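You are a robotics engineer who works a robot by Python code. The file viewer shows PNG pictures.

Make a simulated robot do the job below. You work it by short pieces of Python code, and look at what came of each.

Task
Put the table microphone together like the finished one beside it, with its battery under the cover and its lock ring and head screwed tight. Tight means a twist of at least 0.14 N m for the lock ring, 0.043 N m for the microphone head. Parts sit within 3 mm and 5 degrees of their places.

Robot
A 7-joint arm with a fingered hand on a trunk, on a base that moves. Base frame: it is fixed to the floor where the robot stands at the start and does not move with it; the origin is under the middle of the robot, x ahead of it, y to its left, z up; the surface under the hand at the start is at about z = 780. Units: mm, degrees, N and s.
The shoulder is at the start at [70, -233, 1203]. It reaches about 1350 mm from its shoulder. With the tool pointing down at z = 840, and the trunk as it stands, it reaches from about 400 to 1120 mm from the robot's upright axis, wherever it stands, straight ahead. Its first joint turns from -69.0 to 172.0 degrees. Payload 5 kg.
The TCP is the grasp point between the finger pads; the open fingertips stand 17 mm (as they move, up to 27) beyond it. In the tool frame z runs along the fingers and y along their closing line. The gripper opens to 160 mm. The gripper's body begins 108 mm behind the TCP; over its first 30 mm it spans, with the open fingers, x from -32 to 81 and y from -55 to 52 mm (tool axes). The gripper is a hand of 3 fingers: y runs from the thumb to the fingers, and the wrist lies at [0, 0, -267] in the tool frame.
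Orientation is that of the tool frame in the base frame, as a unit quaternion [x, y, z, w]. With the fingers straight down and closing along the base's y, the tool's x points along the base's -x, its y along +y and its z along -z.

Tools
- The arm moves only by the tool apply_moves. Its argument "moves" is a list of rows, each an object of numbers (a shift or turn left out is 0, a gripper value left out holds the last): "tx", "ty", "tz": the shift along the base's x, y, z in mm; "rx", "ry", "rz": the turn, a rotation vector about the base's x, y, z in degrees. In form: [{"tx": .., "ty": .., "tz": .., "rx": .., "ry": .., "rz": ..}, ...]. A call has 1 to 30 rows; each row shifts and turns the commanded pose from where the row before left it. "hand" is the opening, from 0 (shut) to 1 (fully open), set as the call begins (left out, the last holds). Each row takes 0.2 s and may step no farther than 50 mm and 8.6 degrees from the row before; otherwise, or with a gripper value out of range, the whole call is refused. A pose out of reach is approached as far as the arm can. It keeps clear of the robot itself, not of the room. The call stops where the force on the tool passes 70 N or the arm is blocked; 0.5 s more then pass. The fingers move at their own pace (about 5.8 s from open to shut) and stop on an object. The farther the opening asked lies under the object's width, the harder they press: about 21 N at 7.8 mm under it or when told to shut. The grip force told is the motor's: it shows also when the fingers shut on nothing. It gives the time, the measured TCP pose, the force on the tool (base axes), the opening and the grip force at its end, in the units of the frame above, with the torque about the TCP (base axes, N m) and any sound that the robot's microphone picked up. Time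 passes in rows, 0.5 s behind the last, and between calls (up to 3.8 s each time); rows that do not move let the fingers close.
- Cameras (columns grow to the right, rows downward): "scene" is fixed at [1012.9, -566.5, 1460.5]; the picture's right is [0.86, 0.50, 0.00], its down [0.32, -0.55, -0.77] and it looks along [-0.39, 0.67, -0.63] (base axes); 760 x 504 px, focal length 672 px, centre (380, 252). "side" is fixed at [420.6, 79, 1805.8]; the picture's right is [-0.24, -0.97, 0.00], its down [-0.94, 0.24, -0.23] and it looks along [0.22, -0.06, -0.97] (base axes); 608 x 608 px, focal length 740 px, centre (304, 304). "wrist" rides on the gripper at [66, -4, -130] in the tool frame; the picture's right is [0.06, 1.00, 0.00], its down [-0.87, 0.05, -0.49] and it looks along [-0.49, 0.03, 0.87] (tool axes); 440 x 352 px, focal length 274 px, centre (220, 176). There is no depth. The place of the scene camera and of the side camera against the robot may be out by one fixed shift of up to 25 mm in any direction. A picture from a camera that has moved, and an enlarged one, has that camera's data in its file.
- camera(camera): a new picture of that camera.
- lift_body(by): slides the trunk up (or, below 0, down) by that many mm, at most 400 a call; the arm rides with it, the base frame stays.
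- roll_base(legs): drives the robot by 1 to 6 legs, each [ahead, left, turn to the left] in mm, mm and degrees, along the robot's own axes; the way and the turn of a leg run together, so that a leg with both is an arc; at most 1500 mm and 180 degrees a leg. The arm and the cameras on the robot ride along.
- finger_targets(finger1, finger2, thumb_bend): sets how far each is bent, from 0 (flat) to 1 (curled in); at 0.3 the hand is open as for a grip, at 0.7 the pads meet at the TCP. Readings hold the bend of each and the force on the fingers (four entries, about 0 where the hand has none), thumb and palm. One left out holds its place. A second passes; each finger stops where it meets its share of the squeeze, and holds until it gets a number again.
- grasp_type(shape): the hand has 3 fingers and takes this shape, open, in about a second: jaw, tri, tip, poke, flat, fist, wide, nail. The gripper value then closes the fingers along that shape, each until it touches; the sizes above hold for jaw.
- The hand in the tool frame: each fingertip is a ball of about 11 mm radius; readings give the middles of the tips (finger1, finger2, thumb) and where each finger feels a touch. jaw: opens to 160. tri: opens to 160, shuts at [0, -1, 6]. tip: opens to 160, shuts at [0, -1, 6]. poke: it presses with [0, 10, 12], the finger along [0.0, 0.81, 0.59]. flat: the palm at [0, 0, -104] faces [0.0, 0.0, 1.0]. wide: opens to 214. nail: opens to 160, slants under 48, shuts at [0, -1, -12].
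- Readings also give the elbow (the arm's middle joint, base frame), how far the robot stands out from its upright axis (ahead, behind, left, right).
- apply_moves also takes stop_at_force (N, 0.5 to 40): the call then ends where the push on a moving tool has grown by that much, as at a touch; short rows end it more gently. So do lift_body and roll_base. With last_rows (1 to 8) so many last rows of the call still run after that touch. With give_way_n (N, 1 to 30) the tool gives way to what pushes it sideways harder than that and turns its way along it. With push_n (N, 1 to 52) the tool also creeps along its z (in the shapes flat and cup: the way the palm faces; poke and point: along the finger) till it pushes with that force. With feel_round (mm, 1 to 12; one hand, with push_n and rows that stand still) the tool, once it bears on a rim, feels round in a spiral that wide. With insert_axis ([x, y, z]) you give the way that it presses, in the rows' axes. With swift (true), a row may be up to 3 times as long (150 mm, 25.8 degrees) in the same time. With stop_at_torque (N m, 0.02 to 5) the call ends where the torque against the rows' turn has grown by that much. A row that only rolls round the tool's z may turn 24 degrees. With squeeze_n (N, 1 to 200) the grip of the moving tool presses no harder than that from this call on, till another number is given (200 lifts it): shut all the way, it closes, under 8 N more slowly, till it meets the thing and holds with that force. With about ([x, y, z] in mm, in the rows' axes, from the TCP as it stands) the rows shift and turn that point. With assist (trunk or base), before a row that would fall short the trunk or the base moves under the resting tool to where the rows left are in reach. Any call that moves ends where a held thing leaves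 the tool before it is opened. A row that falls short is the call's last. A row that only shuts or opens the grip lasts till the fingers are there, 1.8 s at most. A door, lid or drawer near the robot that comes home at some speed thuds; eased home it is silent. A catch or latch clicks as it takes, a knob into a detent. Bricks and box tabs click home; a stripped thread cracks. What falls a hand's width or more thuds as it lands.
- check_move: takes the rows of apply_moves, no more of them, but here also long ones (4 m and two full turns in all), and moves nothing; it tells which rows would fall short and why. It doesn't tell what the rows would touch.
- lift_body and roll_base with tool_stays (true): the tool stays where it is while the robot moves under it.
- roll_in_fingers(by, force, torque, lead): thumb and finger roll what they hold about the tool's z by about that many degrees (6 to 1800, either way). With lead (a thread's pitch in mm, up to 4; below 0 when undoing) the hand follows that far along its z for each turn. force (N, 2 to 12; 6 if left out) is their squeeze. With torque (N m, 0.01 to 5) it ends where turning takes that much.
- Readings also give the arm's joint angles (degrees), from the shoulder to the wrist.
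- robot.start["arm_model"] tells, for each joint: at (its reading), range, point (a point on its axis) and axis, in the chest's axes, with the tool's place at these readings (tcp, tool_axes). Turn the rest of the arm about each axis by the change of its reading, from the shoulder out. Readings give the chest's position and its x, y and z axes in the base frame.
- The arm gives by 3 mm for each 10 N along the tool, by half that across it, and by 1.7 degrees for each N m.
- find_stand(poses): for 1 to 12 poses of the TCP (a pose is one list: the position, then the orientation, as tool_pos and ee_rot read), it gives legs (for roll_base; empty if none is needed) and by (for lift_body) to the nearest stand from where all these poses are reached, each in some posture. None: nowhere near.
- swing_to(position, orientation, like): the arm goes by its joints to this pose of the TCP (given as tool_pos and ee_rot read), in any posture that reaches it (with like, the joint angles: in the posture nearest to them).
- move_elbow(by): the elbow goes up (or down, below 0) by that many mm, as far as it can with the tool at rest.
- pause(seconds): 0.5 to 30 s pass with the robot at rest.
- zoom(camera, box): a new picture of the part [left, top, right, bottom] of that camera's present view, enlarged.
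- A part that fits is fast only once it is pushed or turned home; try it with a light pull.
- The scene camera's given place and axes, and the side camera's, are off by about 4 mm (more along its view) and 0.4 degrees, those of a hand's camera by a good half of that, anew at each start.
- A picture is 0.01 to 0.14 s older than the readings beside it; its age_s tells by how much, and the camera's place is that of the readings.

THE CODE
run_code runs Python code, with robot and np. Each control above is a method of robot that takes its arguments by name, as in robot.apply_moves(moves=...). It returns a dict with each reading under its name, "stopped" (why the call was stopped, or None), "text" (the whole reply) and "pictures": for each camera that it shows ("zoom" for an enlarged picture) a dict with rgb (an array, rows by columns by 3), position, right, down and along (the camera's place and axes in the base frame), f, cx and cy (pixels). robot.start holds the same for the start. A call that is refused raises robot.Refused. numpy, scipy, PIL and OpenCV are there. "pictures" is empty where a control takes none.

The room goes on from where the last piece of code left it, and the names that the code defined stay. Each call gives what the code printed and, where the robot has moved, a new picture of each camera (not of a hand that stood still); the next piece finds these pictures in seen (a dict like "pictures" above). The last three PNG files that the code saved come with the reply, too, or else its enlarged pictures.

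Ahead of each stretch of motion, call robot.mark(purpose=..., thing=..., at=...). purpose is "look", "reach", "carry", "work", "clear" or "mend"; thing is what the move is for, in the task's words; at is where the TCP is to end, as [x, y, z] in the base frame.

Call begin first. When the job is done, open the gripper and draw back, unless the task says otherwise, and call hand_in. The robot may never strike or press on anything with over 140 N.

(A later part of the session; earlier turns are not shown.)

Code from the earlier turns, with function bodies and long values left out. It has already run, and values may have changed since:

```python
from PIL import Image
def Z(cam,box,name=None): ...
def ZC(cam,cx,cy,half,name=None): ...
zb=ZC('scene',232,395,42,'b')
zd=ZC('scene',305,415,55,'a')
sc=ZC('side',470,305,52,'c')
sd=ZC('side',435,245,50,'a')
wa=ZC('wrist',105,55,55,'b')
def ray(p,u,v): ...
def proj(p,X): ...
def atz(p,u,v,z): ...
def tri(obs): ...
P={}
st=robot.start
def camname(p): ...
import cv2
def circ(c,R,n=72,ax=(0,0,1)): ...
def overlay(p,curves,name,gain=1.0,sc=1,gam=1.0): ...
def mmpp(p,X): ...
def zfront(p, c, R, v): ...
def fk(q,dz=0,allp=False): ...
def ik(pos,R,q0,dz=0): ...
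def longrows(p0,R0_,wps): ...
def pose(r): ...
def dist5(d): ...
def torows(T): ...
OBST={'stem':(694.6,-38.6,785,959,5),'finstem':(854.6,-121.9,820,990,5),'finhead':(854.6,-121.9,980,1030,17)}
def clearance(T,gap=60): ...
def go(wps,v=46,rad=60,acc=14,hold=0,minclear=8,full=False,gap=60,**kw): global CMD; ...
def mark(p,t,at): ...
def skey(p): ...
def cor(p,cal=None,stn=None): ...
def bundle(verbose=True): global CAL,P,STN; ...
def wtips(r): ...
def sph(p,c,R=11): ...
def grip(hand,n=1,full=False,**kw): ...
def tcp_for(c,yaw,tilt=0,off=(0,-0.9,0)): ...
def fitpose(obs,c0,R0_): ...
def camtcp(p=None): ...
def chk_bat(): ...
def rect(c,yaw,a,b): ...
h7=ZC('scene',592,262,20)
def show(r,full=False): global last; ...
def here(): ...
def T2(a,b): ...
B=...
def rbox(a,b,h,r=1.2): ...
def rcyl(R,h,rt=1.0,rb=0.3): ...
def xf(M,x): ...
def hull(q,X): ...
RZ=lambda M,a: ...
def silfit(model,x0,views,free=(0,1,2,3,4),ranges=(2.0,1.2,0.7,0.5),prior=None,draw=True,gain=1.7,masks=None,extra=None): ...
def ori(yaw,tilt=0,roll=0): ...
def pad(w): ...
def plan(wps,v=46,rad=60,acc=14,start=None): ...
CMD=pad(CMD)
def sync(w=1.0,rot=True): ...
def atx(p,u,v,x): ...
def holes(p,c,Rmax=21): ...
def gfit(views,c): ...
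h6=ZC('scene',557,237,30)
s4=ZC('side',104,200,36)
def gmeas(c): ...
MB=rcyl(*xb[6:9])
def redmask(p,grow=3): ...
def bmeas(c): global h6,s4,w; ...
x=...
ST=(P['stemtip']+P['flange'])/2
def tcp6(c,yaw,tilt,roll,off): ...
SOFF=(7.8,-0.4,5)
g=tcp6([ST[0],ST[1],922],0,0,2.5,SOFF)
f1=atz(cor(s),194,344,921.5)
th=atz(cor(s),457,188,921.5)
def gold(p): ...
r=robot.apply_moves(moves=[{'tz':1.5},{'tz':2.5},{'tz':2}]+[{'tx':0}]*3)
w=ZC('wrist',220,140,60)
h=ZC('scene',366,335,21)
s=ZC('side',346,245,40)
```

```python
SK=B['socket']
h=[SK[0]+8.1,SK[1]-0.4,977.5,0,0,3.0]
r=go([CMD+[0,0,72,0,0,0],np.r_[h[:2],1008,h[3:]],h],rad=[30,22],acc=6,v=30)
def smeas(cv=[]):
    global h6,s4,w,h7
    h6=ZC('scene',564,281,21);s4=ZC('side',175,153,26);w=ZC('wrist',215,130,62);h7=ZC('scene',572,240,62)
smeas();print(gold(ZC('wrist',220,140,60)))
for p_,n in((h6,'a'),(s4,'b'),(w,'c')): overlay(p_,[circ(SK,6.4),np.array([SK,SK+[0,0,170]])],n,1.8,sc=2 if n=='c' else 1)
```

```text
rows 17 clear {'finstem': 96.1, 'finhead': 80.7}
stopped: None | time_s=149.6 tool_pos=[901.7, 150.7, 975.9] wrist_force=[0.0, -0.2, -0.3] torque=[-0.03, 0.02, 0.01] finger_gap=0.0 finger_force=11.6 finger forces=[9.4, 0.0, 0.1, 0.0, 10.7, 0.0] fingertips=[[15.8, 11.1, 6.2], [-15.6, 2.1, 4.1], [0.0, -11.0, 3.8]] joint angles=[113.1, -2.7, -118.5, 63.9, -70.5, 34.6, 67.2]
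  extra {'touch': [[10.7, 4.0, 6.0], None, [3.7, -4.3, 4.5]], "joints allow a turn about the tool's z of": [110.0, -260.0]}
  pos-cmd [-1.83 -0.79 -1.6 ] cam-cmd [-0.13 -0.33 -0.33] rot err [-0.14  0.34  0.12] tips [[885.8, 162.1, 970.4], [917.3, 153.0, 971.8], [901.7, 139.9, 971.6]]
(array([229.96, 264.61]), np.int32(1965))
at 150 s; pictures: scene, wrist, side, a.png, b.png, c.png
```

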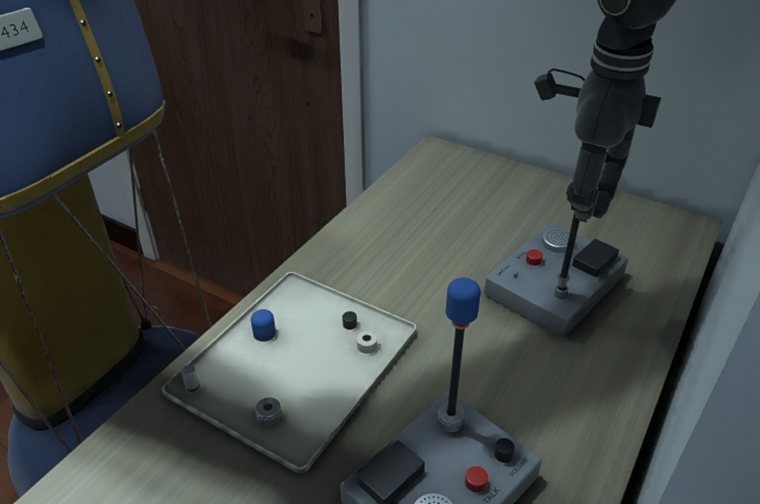

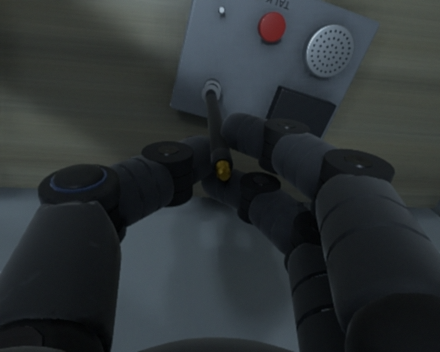

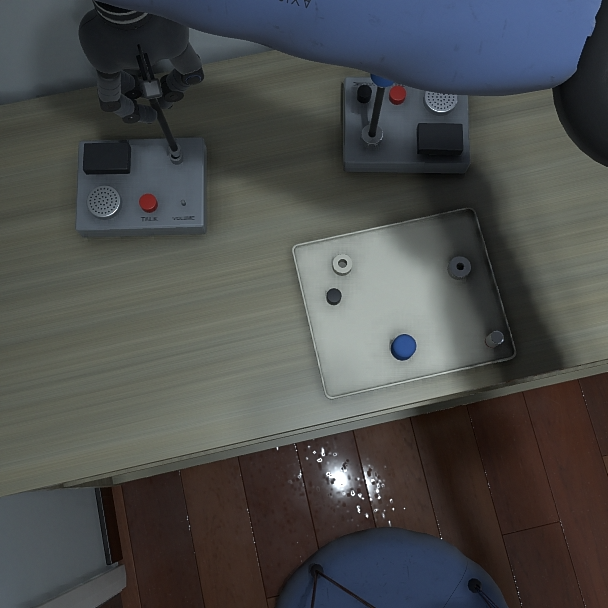

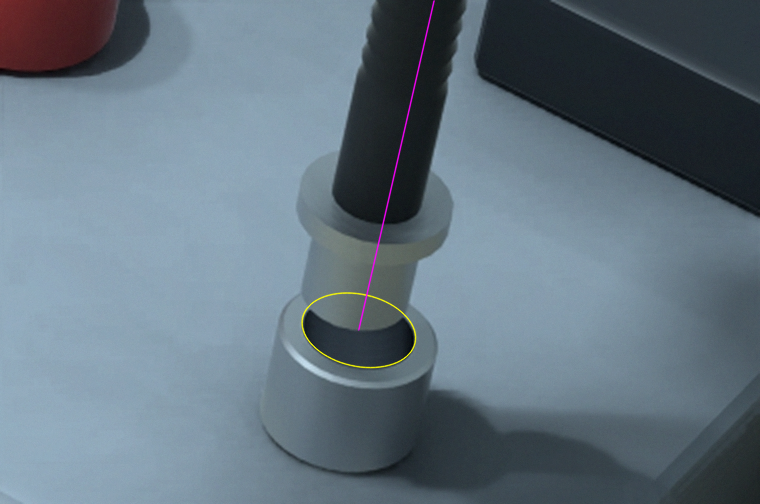

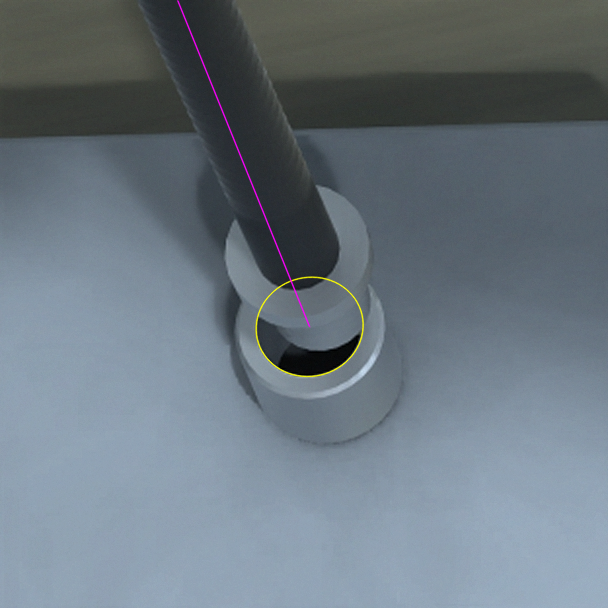

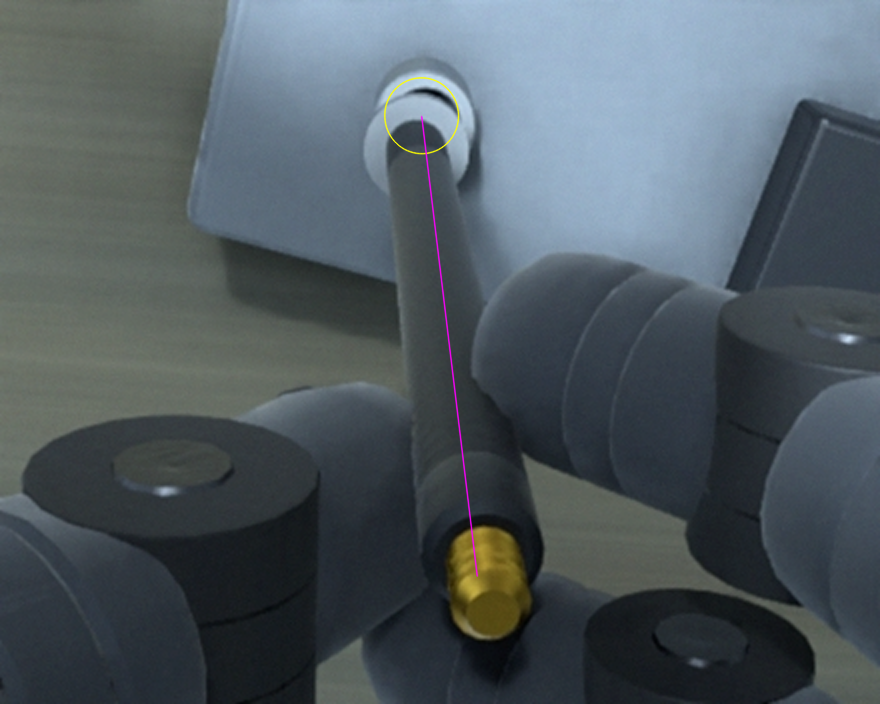

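```python
fl,e=tri([(cor(h6),376,198),(cor(s4),299,249)]);print(fl-SK,e)
xf_=silfit(rcyl(8.5,3,0.1,0.1),np.r_[fl,0,0,0],[h6,s4],free=(0,1,2),ranges=(.7,.5,.3),draw=False);print(xf_[:3]-SK)
xp=silfit(lambda x:rcyl(6,x[6],0.1,0.1),np.r_[xf_[:3],0,0,0,14],[h6,s4],free=(6,),ranges=(1,.5,.3),masks=[lambda u,v:v>305,lambda u,v:v>335],draw=False)
s7=ZC('side',168,135,40)
xs_=silfit(rcyl(4.75,80,0.1,0.1)+[0,0,85],np.r_[xf_[:3],0,0,0],[h7,s7],free=(3,4),ranges=(1.5,1,.5),draw=True)
```

```text
[-0.79 -2.45 21.76] [0.18, 0.18]
fit [894.53 149.68 854.63   0.     0.     0.  ] n [50, 54] med 0.048
[-0.9  -2.2  21.81]
fit [894.53 149.68 854.63   0.     0.     0.    15.23] n [20, 14] med 0.071
fit [894.53 149.68 854.63  -0.92  -0.43   0.  ] n [189, 121] med 0.173
at 150 s; pictures: a.png, b.png
```

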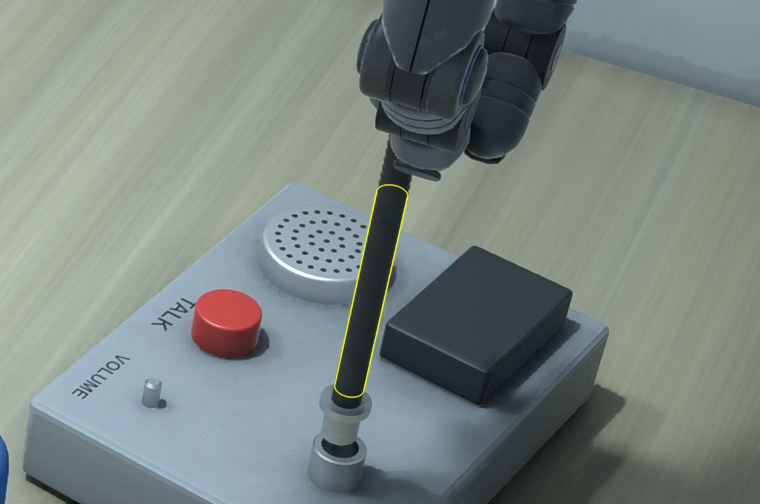

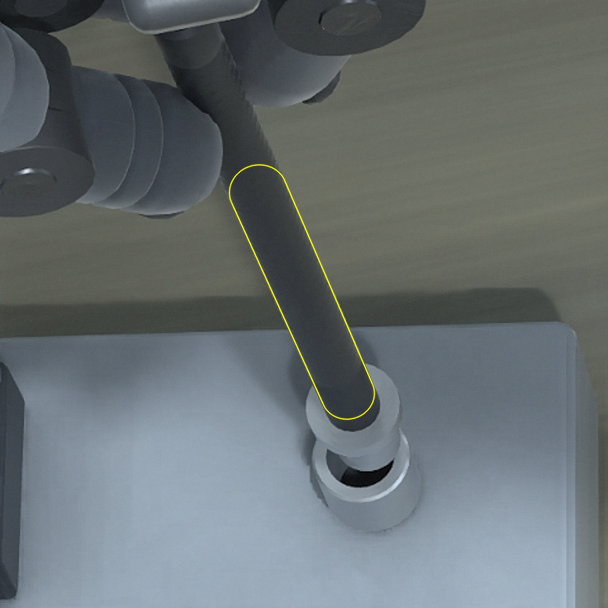

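```python
r=go([CMD+[0.8,2.3,-2,0,0,0],CMD+[0.8,2.3,-5,0,0,0]],v=2,acc=2,rad=1)
smeas()
xf_=silfit(rcyl(8.5,3,0.1,0.1),np.r_[xf_[:3]+[0.8,2.3,-5],0,0,0],[h6,s4],free=(0,1,2),ranges=(1.2,.8,.5,.3));print(xf_[:3]-SK)
```

```text
rows 4 clear {'finstem': 205.4, 'finhead': 192.0}
stopped: None | time_s=150.7 tool_pos=[905.8, 152.8, 972.0] wrist_force=[0.0, -0.5, -0.9] torque=[0.03, 0.0, 0.0] finger_gap=0.0 finger_force=11.9 finger forces=[8.7, 0.0, 0.1, 0.0, 9.9, 0.0] fingertips=[[15.8, 11.1, 6.2], [-15.6, 2.1, 4.1], [0.0, -11.1, 5.4]] joint angles=[112.7, -2.9, -118.6, 63.5, -70.3, 34.4, 67.2]
  extra {'touch': [[11.1, 4.4, 6.2], None, [3.9, -4.2, 4.6]], "joints allow a turn about the tool's z of": [110.0, -260.0]}
  pos-cmd [ 1.47 -0.99 -0.5 ] cam-cmd [ 0.95 -1.36  0.  ] rot err [-0.14  0.23  0.01] tips [[890.0, 164.2, 966.4], [921.4, 155.1, 967.9], [905.8, 142.0, 966.1]]
fit [895.57 152.86 849.3    0.     0.     0.  ] n [52, 54] med 0.055
[ 0.14  0.97 16.48]
at 151 s; pictures: scene, wrist, side, a.png, b.png
```

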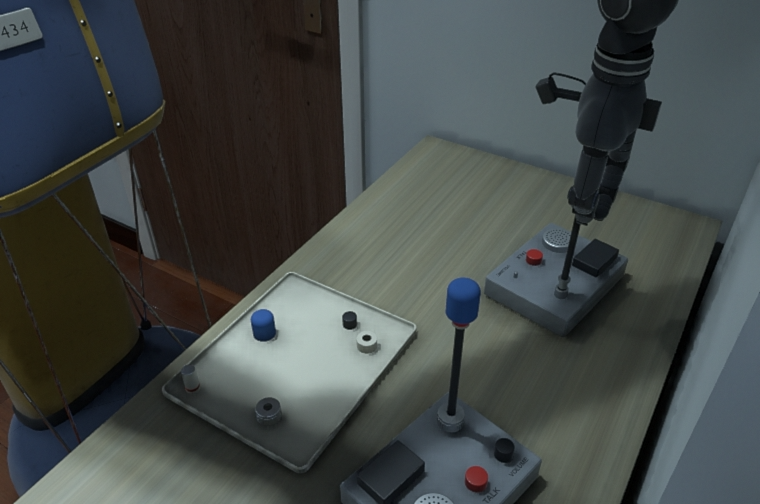

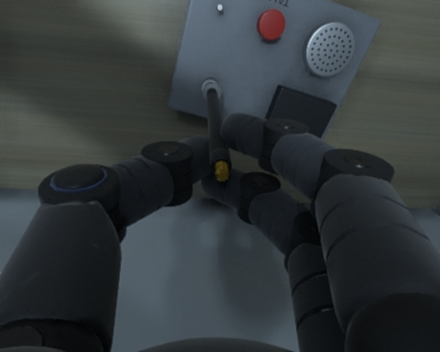

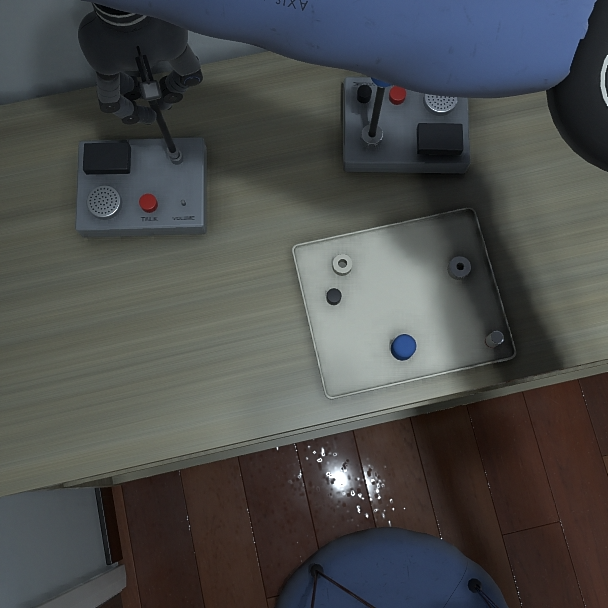

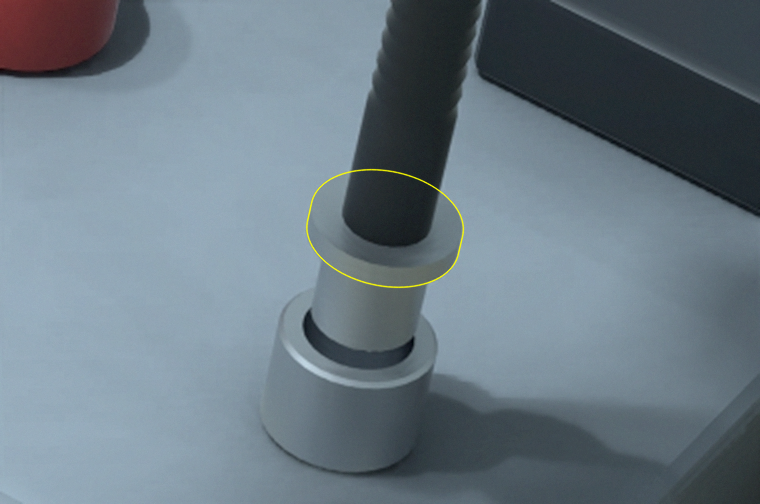

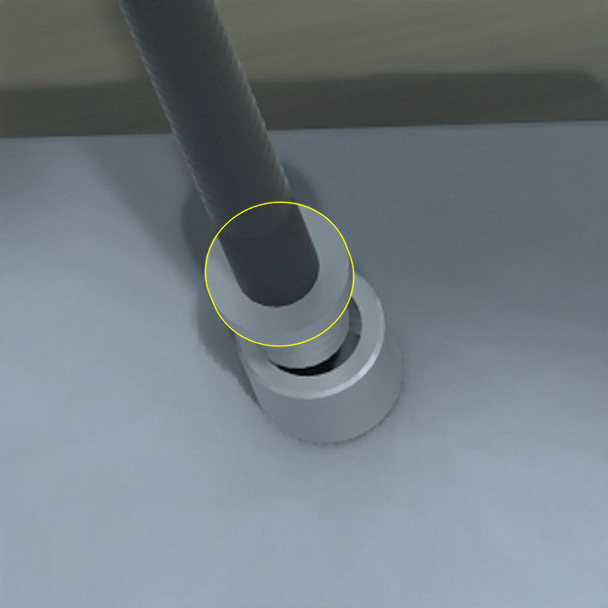

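```python
mark('work','gooseneck stem',[CMD[0],CMD[1]-2,958])
r=go([CMD+[-0.1,-0.6,-0.4,0,0,0],CMD+[-0.1,-0.6,-5,0,0,0],CMD+[0.4,-2.0,-14.5,0,0,0]],v=1.1,acc=2,rad=0.3,stop_at_force=5)
smeas()
xf_=silfit(rcyl(8.5,3,0.1,0.1),np.r_[SK[:2],here()[2]-123,0,0,0],[h6,s4],free=(0,1,2),ranges=(1.2,.8,.5,.3));print(xf_[:3]-SK)
```

```text
rows 14 clear {'finstem': 205.4, 'finhead': 191.3}
stopped: None | time_s=154.0 tool_pos=[905.0, 150.9, 958.7] wrist_force=[-0.1, -0.4, 1.8] torque=[0.04, -0.01, 0.01] finger_gap=0.0 finger_force=12.3 finger forces=[9.4, 0.1, 0.0, 0.0, 10.4, 0.0] fingertips=[[15.8, 11.1, 6.2], [-15.6, 2.1, 4.1], [0.0, -11.1, 5.4]] joint angles=[111.8, -2.6, -118.5, 63.9, -69.9, 33.4, 67.4]
  extra {'touch': [[11.3, 4.4, 5.1], None, [3.8, -3.8, 4.8]], "joints allow a turn about the tool's z of": [110.0, -260.0]}
  pos-cmd [ 0.27 -0.89  0.7 ] cam-cmd [ 0.55 -1.36  0.4 ] rot err [-0.14  0.23  0.01] tips [[889.2, 162.3, 953.1], [920.6, 153.2, 954.6], [905.0, 140.1, 952.8]]
fit [895.53 151.87 835.54   0.     0.     0.  ] n [42, 50] med 0.058
[ 0.1  -0.02  2.73]
at 154 s; pictures: scene, wrist, side, a.png, b.png
```

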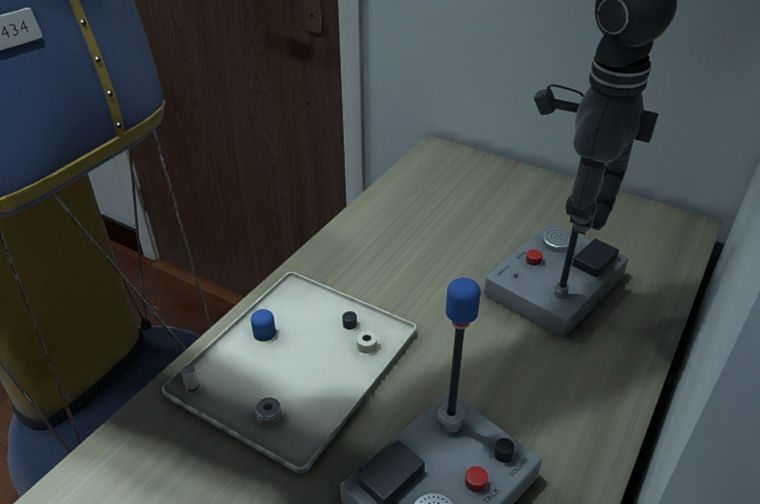

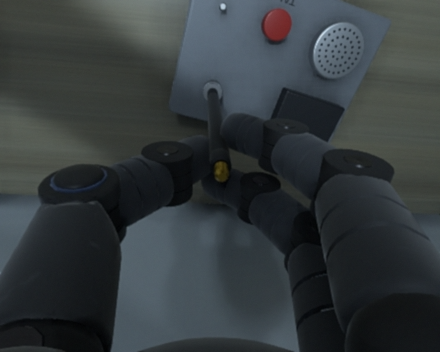

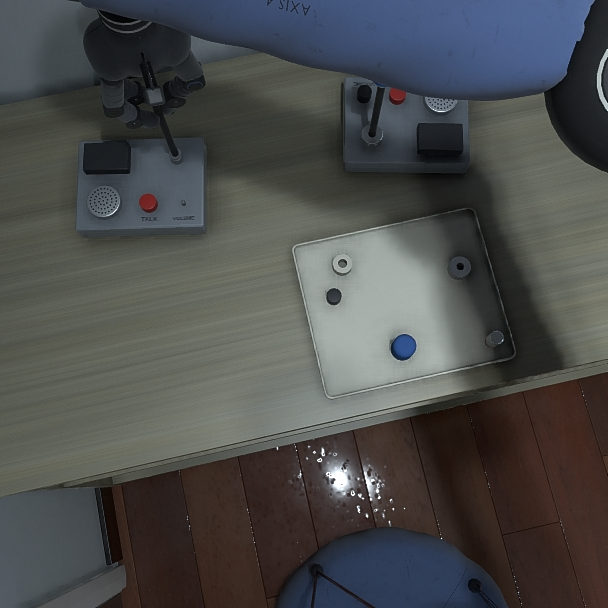

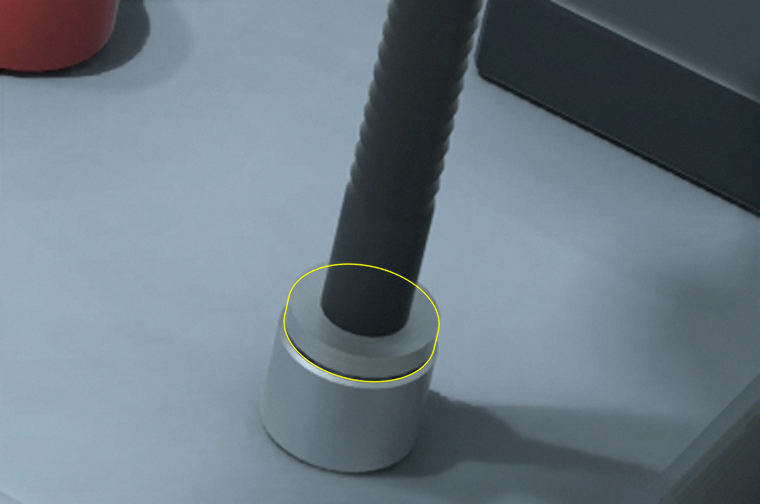

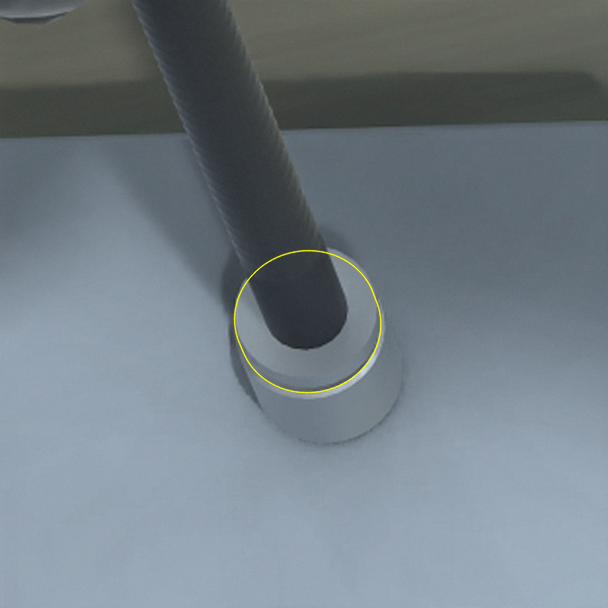

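```python
print(gold(ZC('wrist',220,140,60)))
r=robot.apply_moves(moves=[{'tz':0}]+[{'tz':-0.6}]*5,squeeze_n=18);CMD[2]-=3;show(r)
print(gold(ZC('wrist',220,140,60)))
smeas()
xf_=silfit(rcyl(8.5,3,0.1,0.1),np.r_[xf_[:3],0,0,0],[h6,s4],free=(0,1,2),ranges=(.8,.5,.3));print(xf_[:3]-SK)
```

```text
(array([224.4 , 267.67]), np.int32(1992))
stopped: None | time_s=155.4 tool_pos=[905.2, 151.8, 956.1] wrist_force=[-0.9, 3.4, 7.4] torque=[-0.01, 0.06, -0.01] finger_gap=0.0 finger_force=17.7 finger forces=[16.2, 0.0, 0.0, 0.0, 16.5, 0.0] fingertips=[[15.8, 11.1, 6.2], [-14.7, -0.5, 4.5], [0.0, -11.1, 5.4]] joint angles=[111.6, -2.5, -118.5, 63.9, -69.8, 33.3, 67.4]
  extra {'touch': [[11.4, 3.5, 6.4], None, [3.1, -4.3, 4.8]], "joints allow a turn about the tool's z of": [110.0, -260.0], 'heard': 'snap'}
  pos-cmd [0.47 0.01 1.1 ] cam-cmd [ 1.35 -1.66  2.4 ] rot err [-0.14  0.23  0.01] tips [[889.4, 163.2, 950.5], [919.9, 151.5, 951.5], [905.2, 141.0, 950.2]]
(array([226.44, 269.57]), np.int32(2013))
fit [895.54 151.99 835.43   0.     0.     0.  ] n [54, 64] med 0.073
[0.11 0.1  2.61]
at 155 s; pictures: scene, wrist, side, a.png, b.png
```

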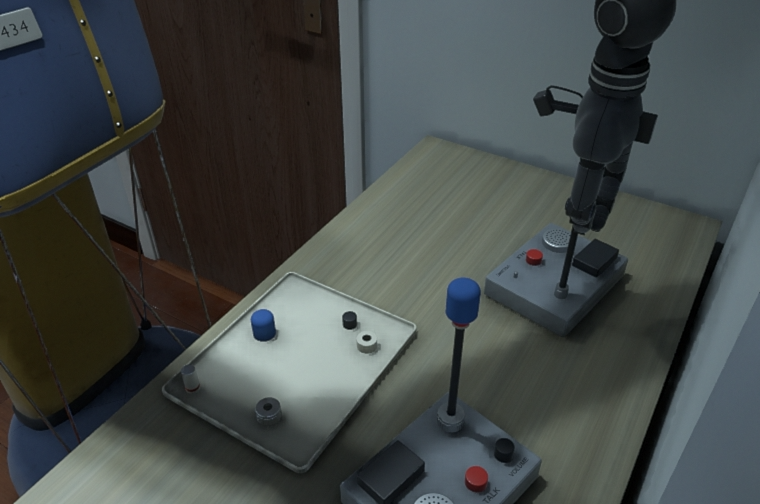

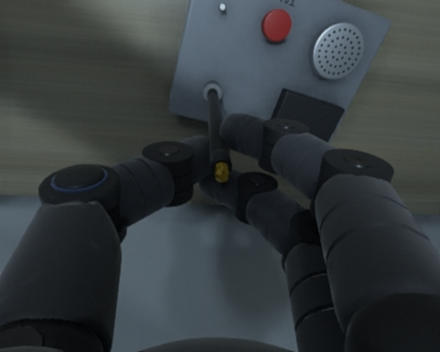

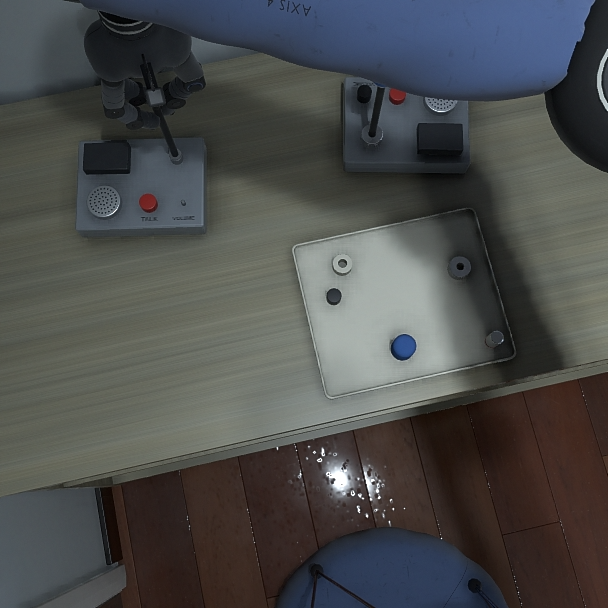

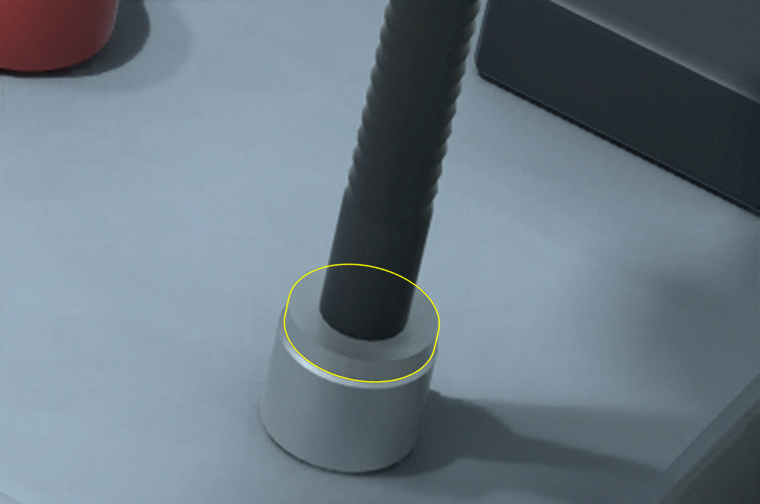

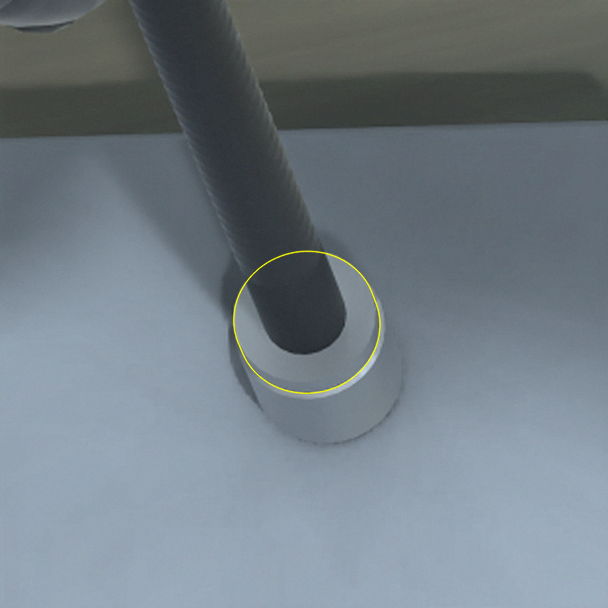

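```python
r=robot.apply_moves(moves=[{'tz':1.3,'ty':0.2}]*3+[{'tz':0}]*2);CMD[:3]+=[0,.6,3.9];show(r)
smeas()
xf_=silfit(rcyl(8.5,3,0.1,0.1),np.r_[xf_[:3],0,0,0],[h6,s4],free=(0,1,2),ranges=(.8,.5,.3),draw=False)
assert xf_[2]<836
mark('clear','gooseneck stem',[CMD[0],CMD[1],1030])
r=grip(40/160)
hp=ZC('scene',600,150,95)
sync(0.6)
Rr=ori(*CMD[3:])
gr=[np.array([CMD[:3]+Rr@[x_,0,z_] for z_ in(20,-220)]) for x_ in(0,-30,-50)]+[np.array([CMD[:3]+Rr@[x_,0,z_] for x_ in(-60,60)]) for z_ in(0,-100,-150,-200)]
overlay(hp,gr,'a',2,gam=0.8)
hb=Z('scene',[570,75,680,160]);overlay(hb,[],'b',2.2,gam=0.7)
im=(255*np.clip(st['pictures']['scene']['rgb']*2.2/255,0,1)**0.7).astype(np.uint8);Image.fromarray(im).crop((280,0,440,180)).resize((640,720),Image.BICUBIC).save('c.png')
```

```text
stopped: None | time_s=156.5 tool_pos=[904.8, 151.9, 957.3] wrist_force=[-2.4, 0.9, -1.3] torque=[0.01, -0.01, -0.03] finger_gap=0.0 finger_force=17.7 finger forces=[14.5, 0.0, 0.0, 0.0, 15.5, 0.0] fingertips=[[15.8, 11.1, 6.2], [-14.7, -0.5, 4.5], [0.0, -11.1, 5.4]] joint angles=[111.7, -2.6, -118.4, 63.8, -70.0, 33.4, 67.4]
  extra {'mean force': [-1.91, 0.75, 0.13], 'touch': [[10.8, 4.2, 6.1], None, [3.0, -4.1, 5.0]], "joints allow a turn about the tool's z of": [110.0, -260.0]}
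  pos-cmd [ 0.07 -0.49 -1.6 ] cam-cmd [ 1.45 -1.36 -0.3 ] rot err [-0.14  0.23  0.01] tips [[889.0, 163.3, 951.7], [919.5, 151.6, 952.7], [904.8, 141.1, 951.4]]
fit [895.54 151.98 835.45   0.     0.     0.  ] n [55, 61] med 0.069
stopped: None | time_s=158.1 tool_pos=[905.3, 151.7, 957.7] wrist_force=[0.0, -0.2, 0.5] torque=[0.02, -0.02, 0.04] finger_gap=39.3 finger_force=0.1 finger forces=[0.0, 0.1, 0.1, 0.1, 0.0, 0.0] fingertips=[[15.1, 31.0, 6.3], [-14.4, 30.2, 6.2], [0.3, -32.0, 5.6]] joint angles=[111.7, -2.6, -118.4, 63.8, -69.9, 33.4, 67.3]
  extra {'mean force': [-0.56, 0.33, -0.06], "joints allow a turn about the tool's z of": [110.0, -260.0]}
  pos-cmd [ 0.57 -0.69 -1.2 ] cam-cmd [ 1.85 -1.56  0.1 ] rot err [-0.14  0.23  0.01] tips [[890.2, 183.0, 953.0], [919.7, 182.2, 953.0], [905.0, 120.0, 950.5]]
at 158 s; pictures: scene, wrist, side, a.png, b.png, c.png
```

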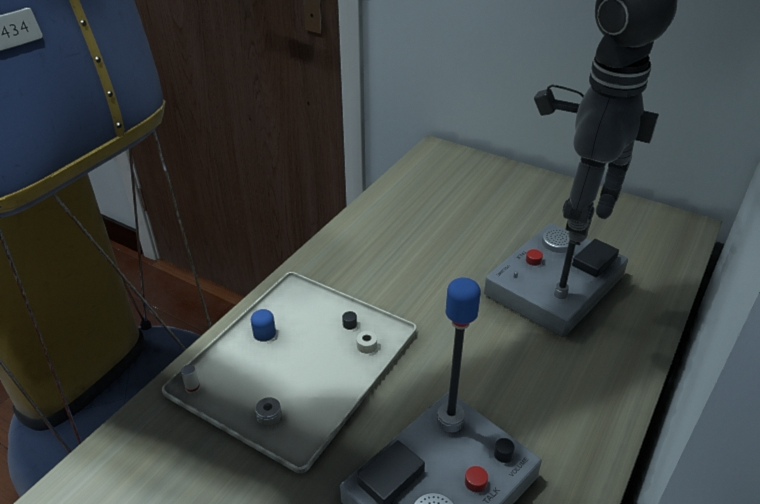

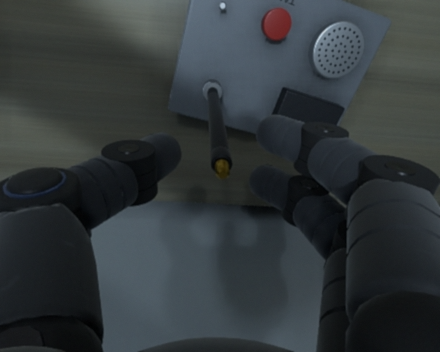

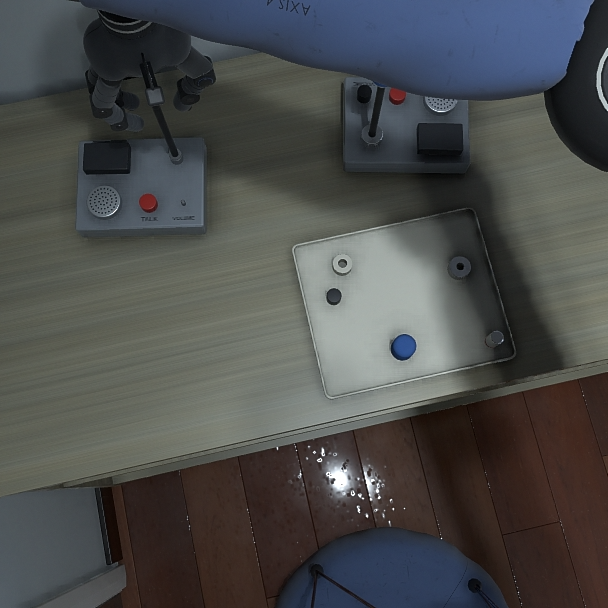

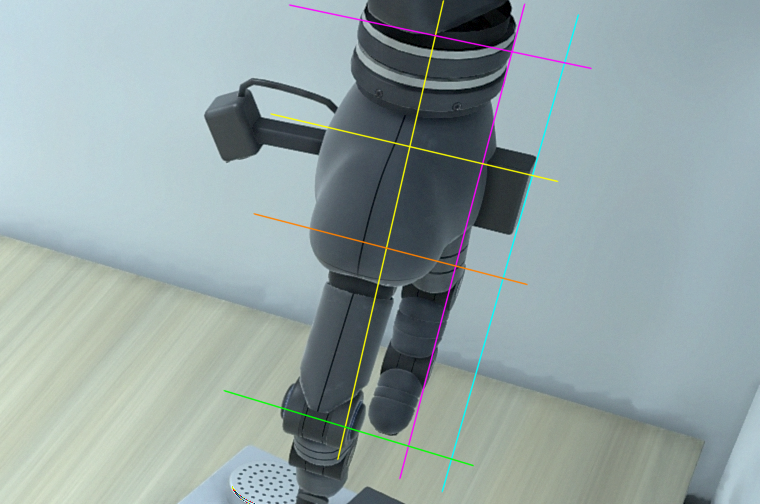

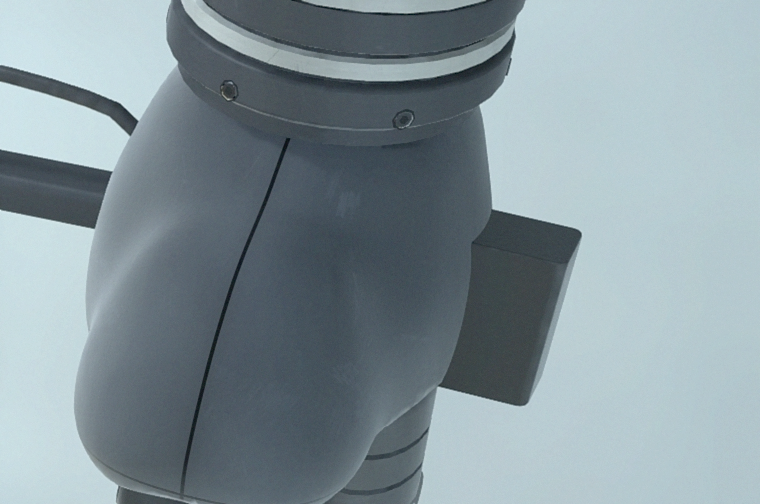

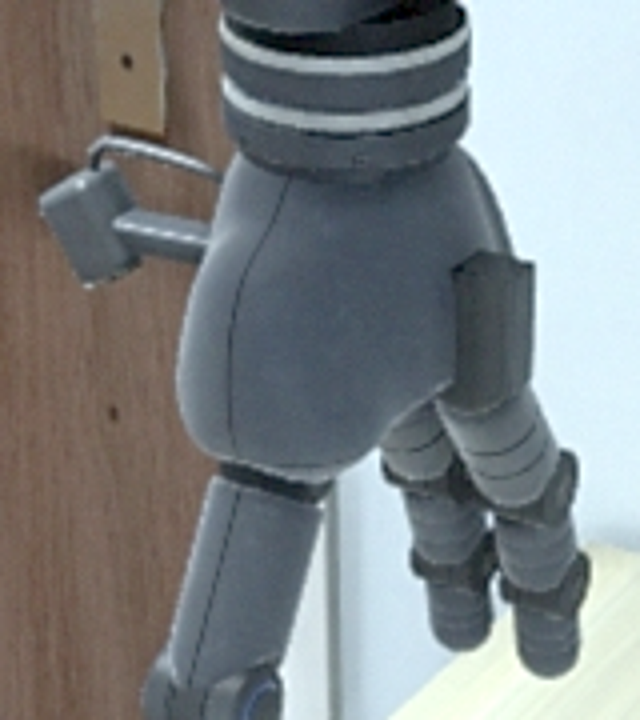

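```python
sp=st['pictures']['side'];scp=st['pictures']['scene']
print('table back',atz(cor(sp),0,103,781),atz(cor(sp),300,47,781),'scene',atz(cor(scp),718,222,781),atz(cor(scp),628,500,781))
xr=silfit(lambda x:np.r_[rcyl(x[6],4,0.4,0.01),rcyl(x[7],x[8]-4,0.3,0.3)-[0,0,4]],np.r_[P['ring'],0,0,0,14.7,15.3,17.3],[zb,sc,wa,zd,sd],free=(0,1,2,6,7,8),ranges=(.8,.5,.3))
RO=(27,8.5);ROFF=(7.8,-0.5,5.3)
pk=tcp6([xr[0],xr[1],799.3],30,*RO,ROFF);print(pk)
def chk(wps):
    r=robot.check_move(moves=longrows(CMD[:3],ori(*CMD[3:]),[(np.array(w_[:3]),ori(*w_[3:])) for w_ in wps]));print(r['text'])
seq=[CMD+[0,0,70,0,0,0],pk+[0,0,150,0,0,0],pk,pk+[0,0,150,0,0,0],tcp6([SK[0],SK[1],1020],105,*RO,ROFF)]+[tcp6([SK[0],SK[1],838],y,*RO,ROFF) for y in(105,80,55,30,5,-20,-40,-55,-70)]
chk(seq)
q=np.array(last['joint angles'])
for w_ in seq:
    q,e=ik(w_[:3],ori(*w_[3:]),q);pts=fk(q,allp=True)[2];print(w_[3],q.round(0),round(e,1),'elbow',pts[3].round(0),'wr',pts[4].round(0))
```

```text
table back [1067.21  393.89  781.  ] [1048.18  -65.53  781.  ] scene [1059.76  502.44  781.  ] [1057.68  -88.61  781.  ]
fit [ 650.06 -196.59  801.35    0.      0.      0.     14.43   15.04   16.82] n [127, 100, 76, 118, 103] med 0.075
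[ 654.36 -194.94  807.55   30.     27.      8.5 ]
every row is in reach
fingertips at the last pose, as now bent (base frame): [[923.0, 168.0, 838.0], [929.0, 142.0, 852.0], [867.0, 134.0, 837.0]]
-0.0034398829266081067 [ 116.   -4. -119.   60.  -73.   38.   64.] 0.0 elbow [ 582. -163. 1428.] wr [ 854.  160. 1370.]
30.0 [ 121.   58. -119.  133.  -53.   -2.   45.] 0.0 elbow [ 355. -695. 1356.] wr [ 539. -319. 1276.]
30.0 [ 107.   57. -125.  130.  -42.  -15.   36.] 0.0 elbow [ 393. -688. 1283.] wr [ 558. -328. 1126.]
30.0 [ 121.   58. -119.  133.  -53.   -2.   45.] 0.0 elbow [ 355. -695. 1356.] wr [ 539. -319. 1276.]
105.0 [ 119.    3. -136.   67.  -24.   63.  -10.] 0.0 elbow [ 575. -232. 1453.] wr [ 889.   22. 1320.]
105.0 [ 108.    1. -138.   66.  -21.   54.  -12.] 0.0 elbow [ 614. -221. 1349.] wr [ 900.   21. 1149.]
80.0 [ 108.    8. -131.   77.  -25.   35.    8.] 0.0 elbow [ 610. -284. 1353.] wr [ 861.   -3. 1154.]
55.0 [ 108.   11. -127.   85.  -29.   17.   30.] 0.0 elbow [ 607. -315. 1353.] wr [ 817.   -1. 1158.]
30.0 [ 108.   11. -124.   90.  -36.    2.   54.] 0.0 elbow [ 607. -309. 1354.] wr [ 779.   31. 1164.]
5.0 [ 108.    7. -121.   90.  -48.   -8.   81.] 0.0 elbow [ 611. -268. 1354.] wr [ 753.   88. 1169.]
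-20.0 [ 107.    0. -119.   86.  -62.   -9.  107.] 0.0 elbow [ 614. -205. 1347.] wr [ 743.  160. 1170.]
-40.0 [ 105.   -5. -118.   78.  -72.   -6.  125.] 0.0 elbow [ 612. -151. 1331.] wr [ 752.  216. 1168.]
-55.0 [ 103.   -9. -118.   70.  -79.   -2.  136.] 0.0 elbow [ 608. -112. 1314.] wr [ 768.  254. 1166.]
-70.0 [ 103.  -14. -120.   61.  -84.    4.  145.] 0.0 elbow [ 599.  -68. 1302.] wr [ 790.  286. 1162.]
at 158 s; pictures: scene, wrist, side, a.png, b.png, c.png
```

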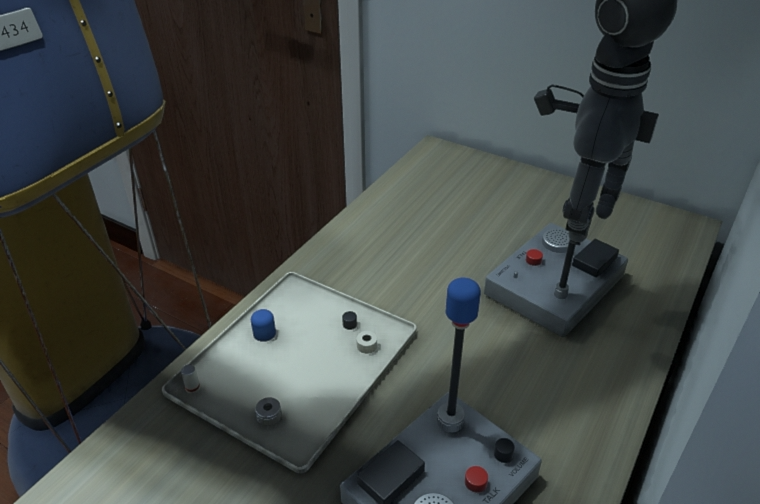

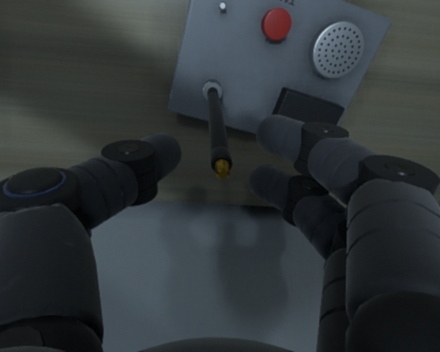

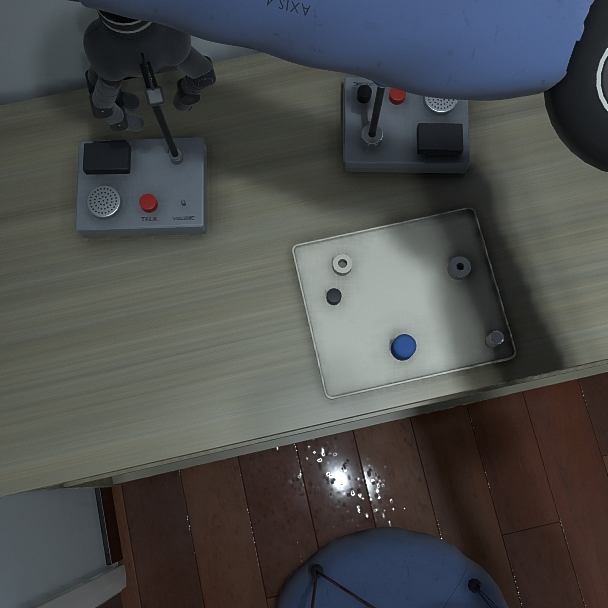

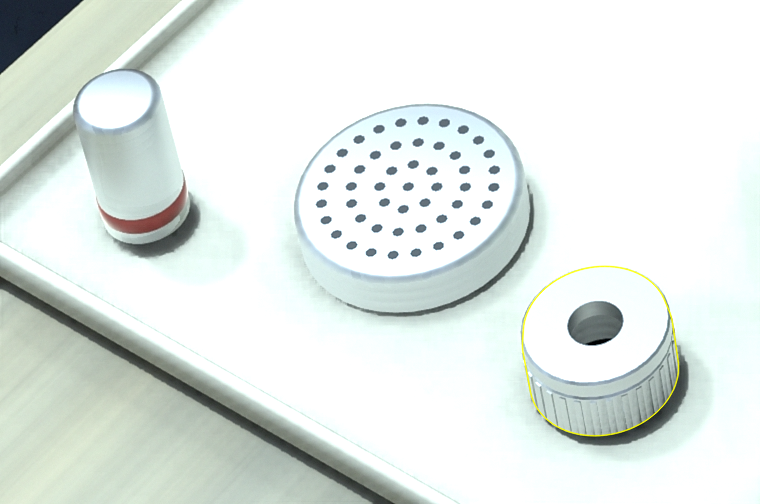

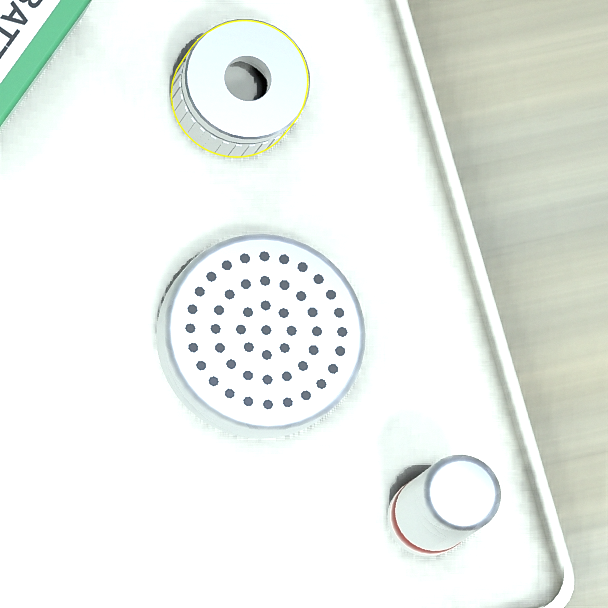

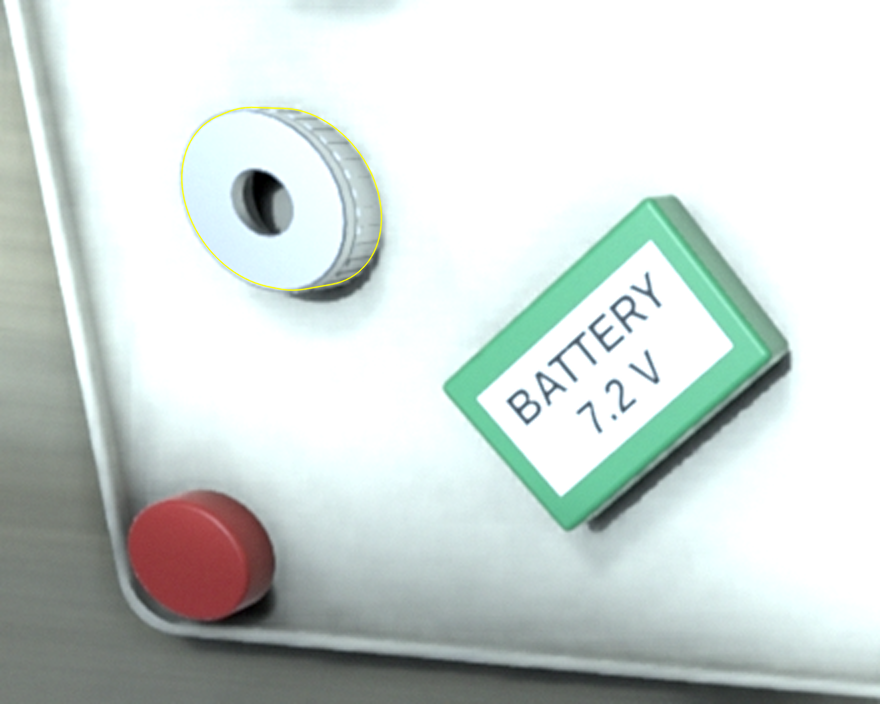

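```python
MR=np.r_[rcyl(14.5,4,0.4,0.01),rcyl(15.05,13,0.3,0.3)-[0,0,4]]
pk=tcp6([xr[0],xr[1],799.3],-10,*RO,ROFF)
mark('reach','lock ring',pk)
r=go([CMD+[-85,0,25,0,0,0],np.r_[700,-60,940,-6,16,6],pk+[0,0,90,0,0,0],pk+[0,0,14,0,0,0]],rad=[35,90,45],acc=11,v=42,minclear=0,hand=40/160)
OBST['stem']=(SK[0],SK[1],820,992,5)
w=ZC('wrist',220,140,70);h=ZC('scene',268,400,35);s=ZC('side',459,265,40)
tp=wtips(last)
for p_,n in((w,'a'),(h,'b'),(s,'c')): overlay(p_,[circ(xr[:3],14.5),sph(p_,tp[0],10.4),sph(p_,tp[2],12.4)],n,1.3,sc=2 if n=='a' else 1,gam=0.85)
```

```text
rows 17 clear {'finstem': 103.8, 'finhead': 96.3}
stopped: None | time_s=162.5 tool_pos=[655.2, -197.3, 820.9] wrist_force=[-0.1, 0.8, -0.1] torque=[0.02, -0.02, -0.01] finger_gap=39.0 finger_force=0.0 finger forces=[0.1, 0.0, 0.0, 0.1, 0.0, 0.0] fingertips=[[15.1, 31.0, 6.3], [-14.6, 29.6, 7.0], [0.3, -32.0, 5.6]] joint angles=[109.6, 44.0, -123.8, 135.2, -61.1, -31.7, 96.8]
  extra {"joints allow a turn about the tool's z of": [70.0, -270.0]}
  pos-cmd [ 0.79  0.79 -0.65] cam-cmd [-0.63  0.19 -1.69] rot err [-0.1   0.04 -0.29] tips [[650.6, -163.4, 813.1], [676.4, -171.4, 825.6], [651.9, -228.1, 811.2]]
at 163 s; pictures: scene, wrist, side, a.png, b.png, c.png
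```

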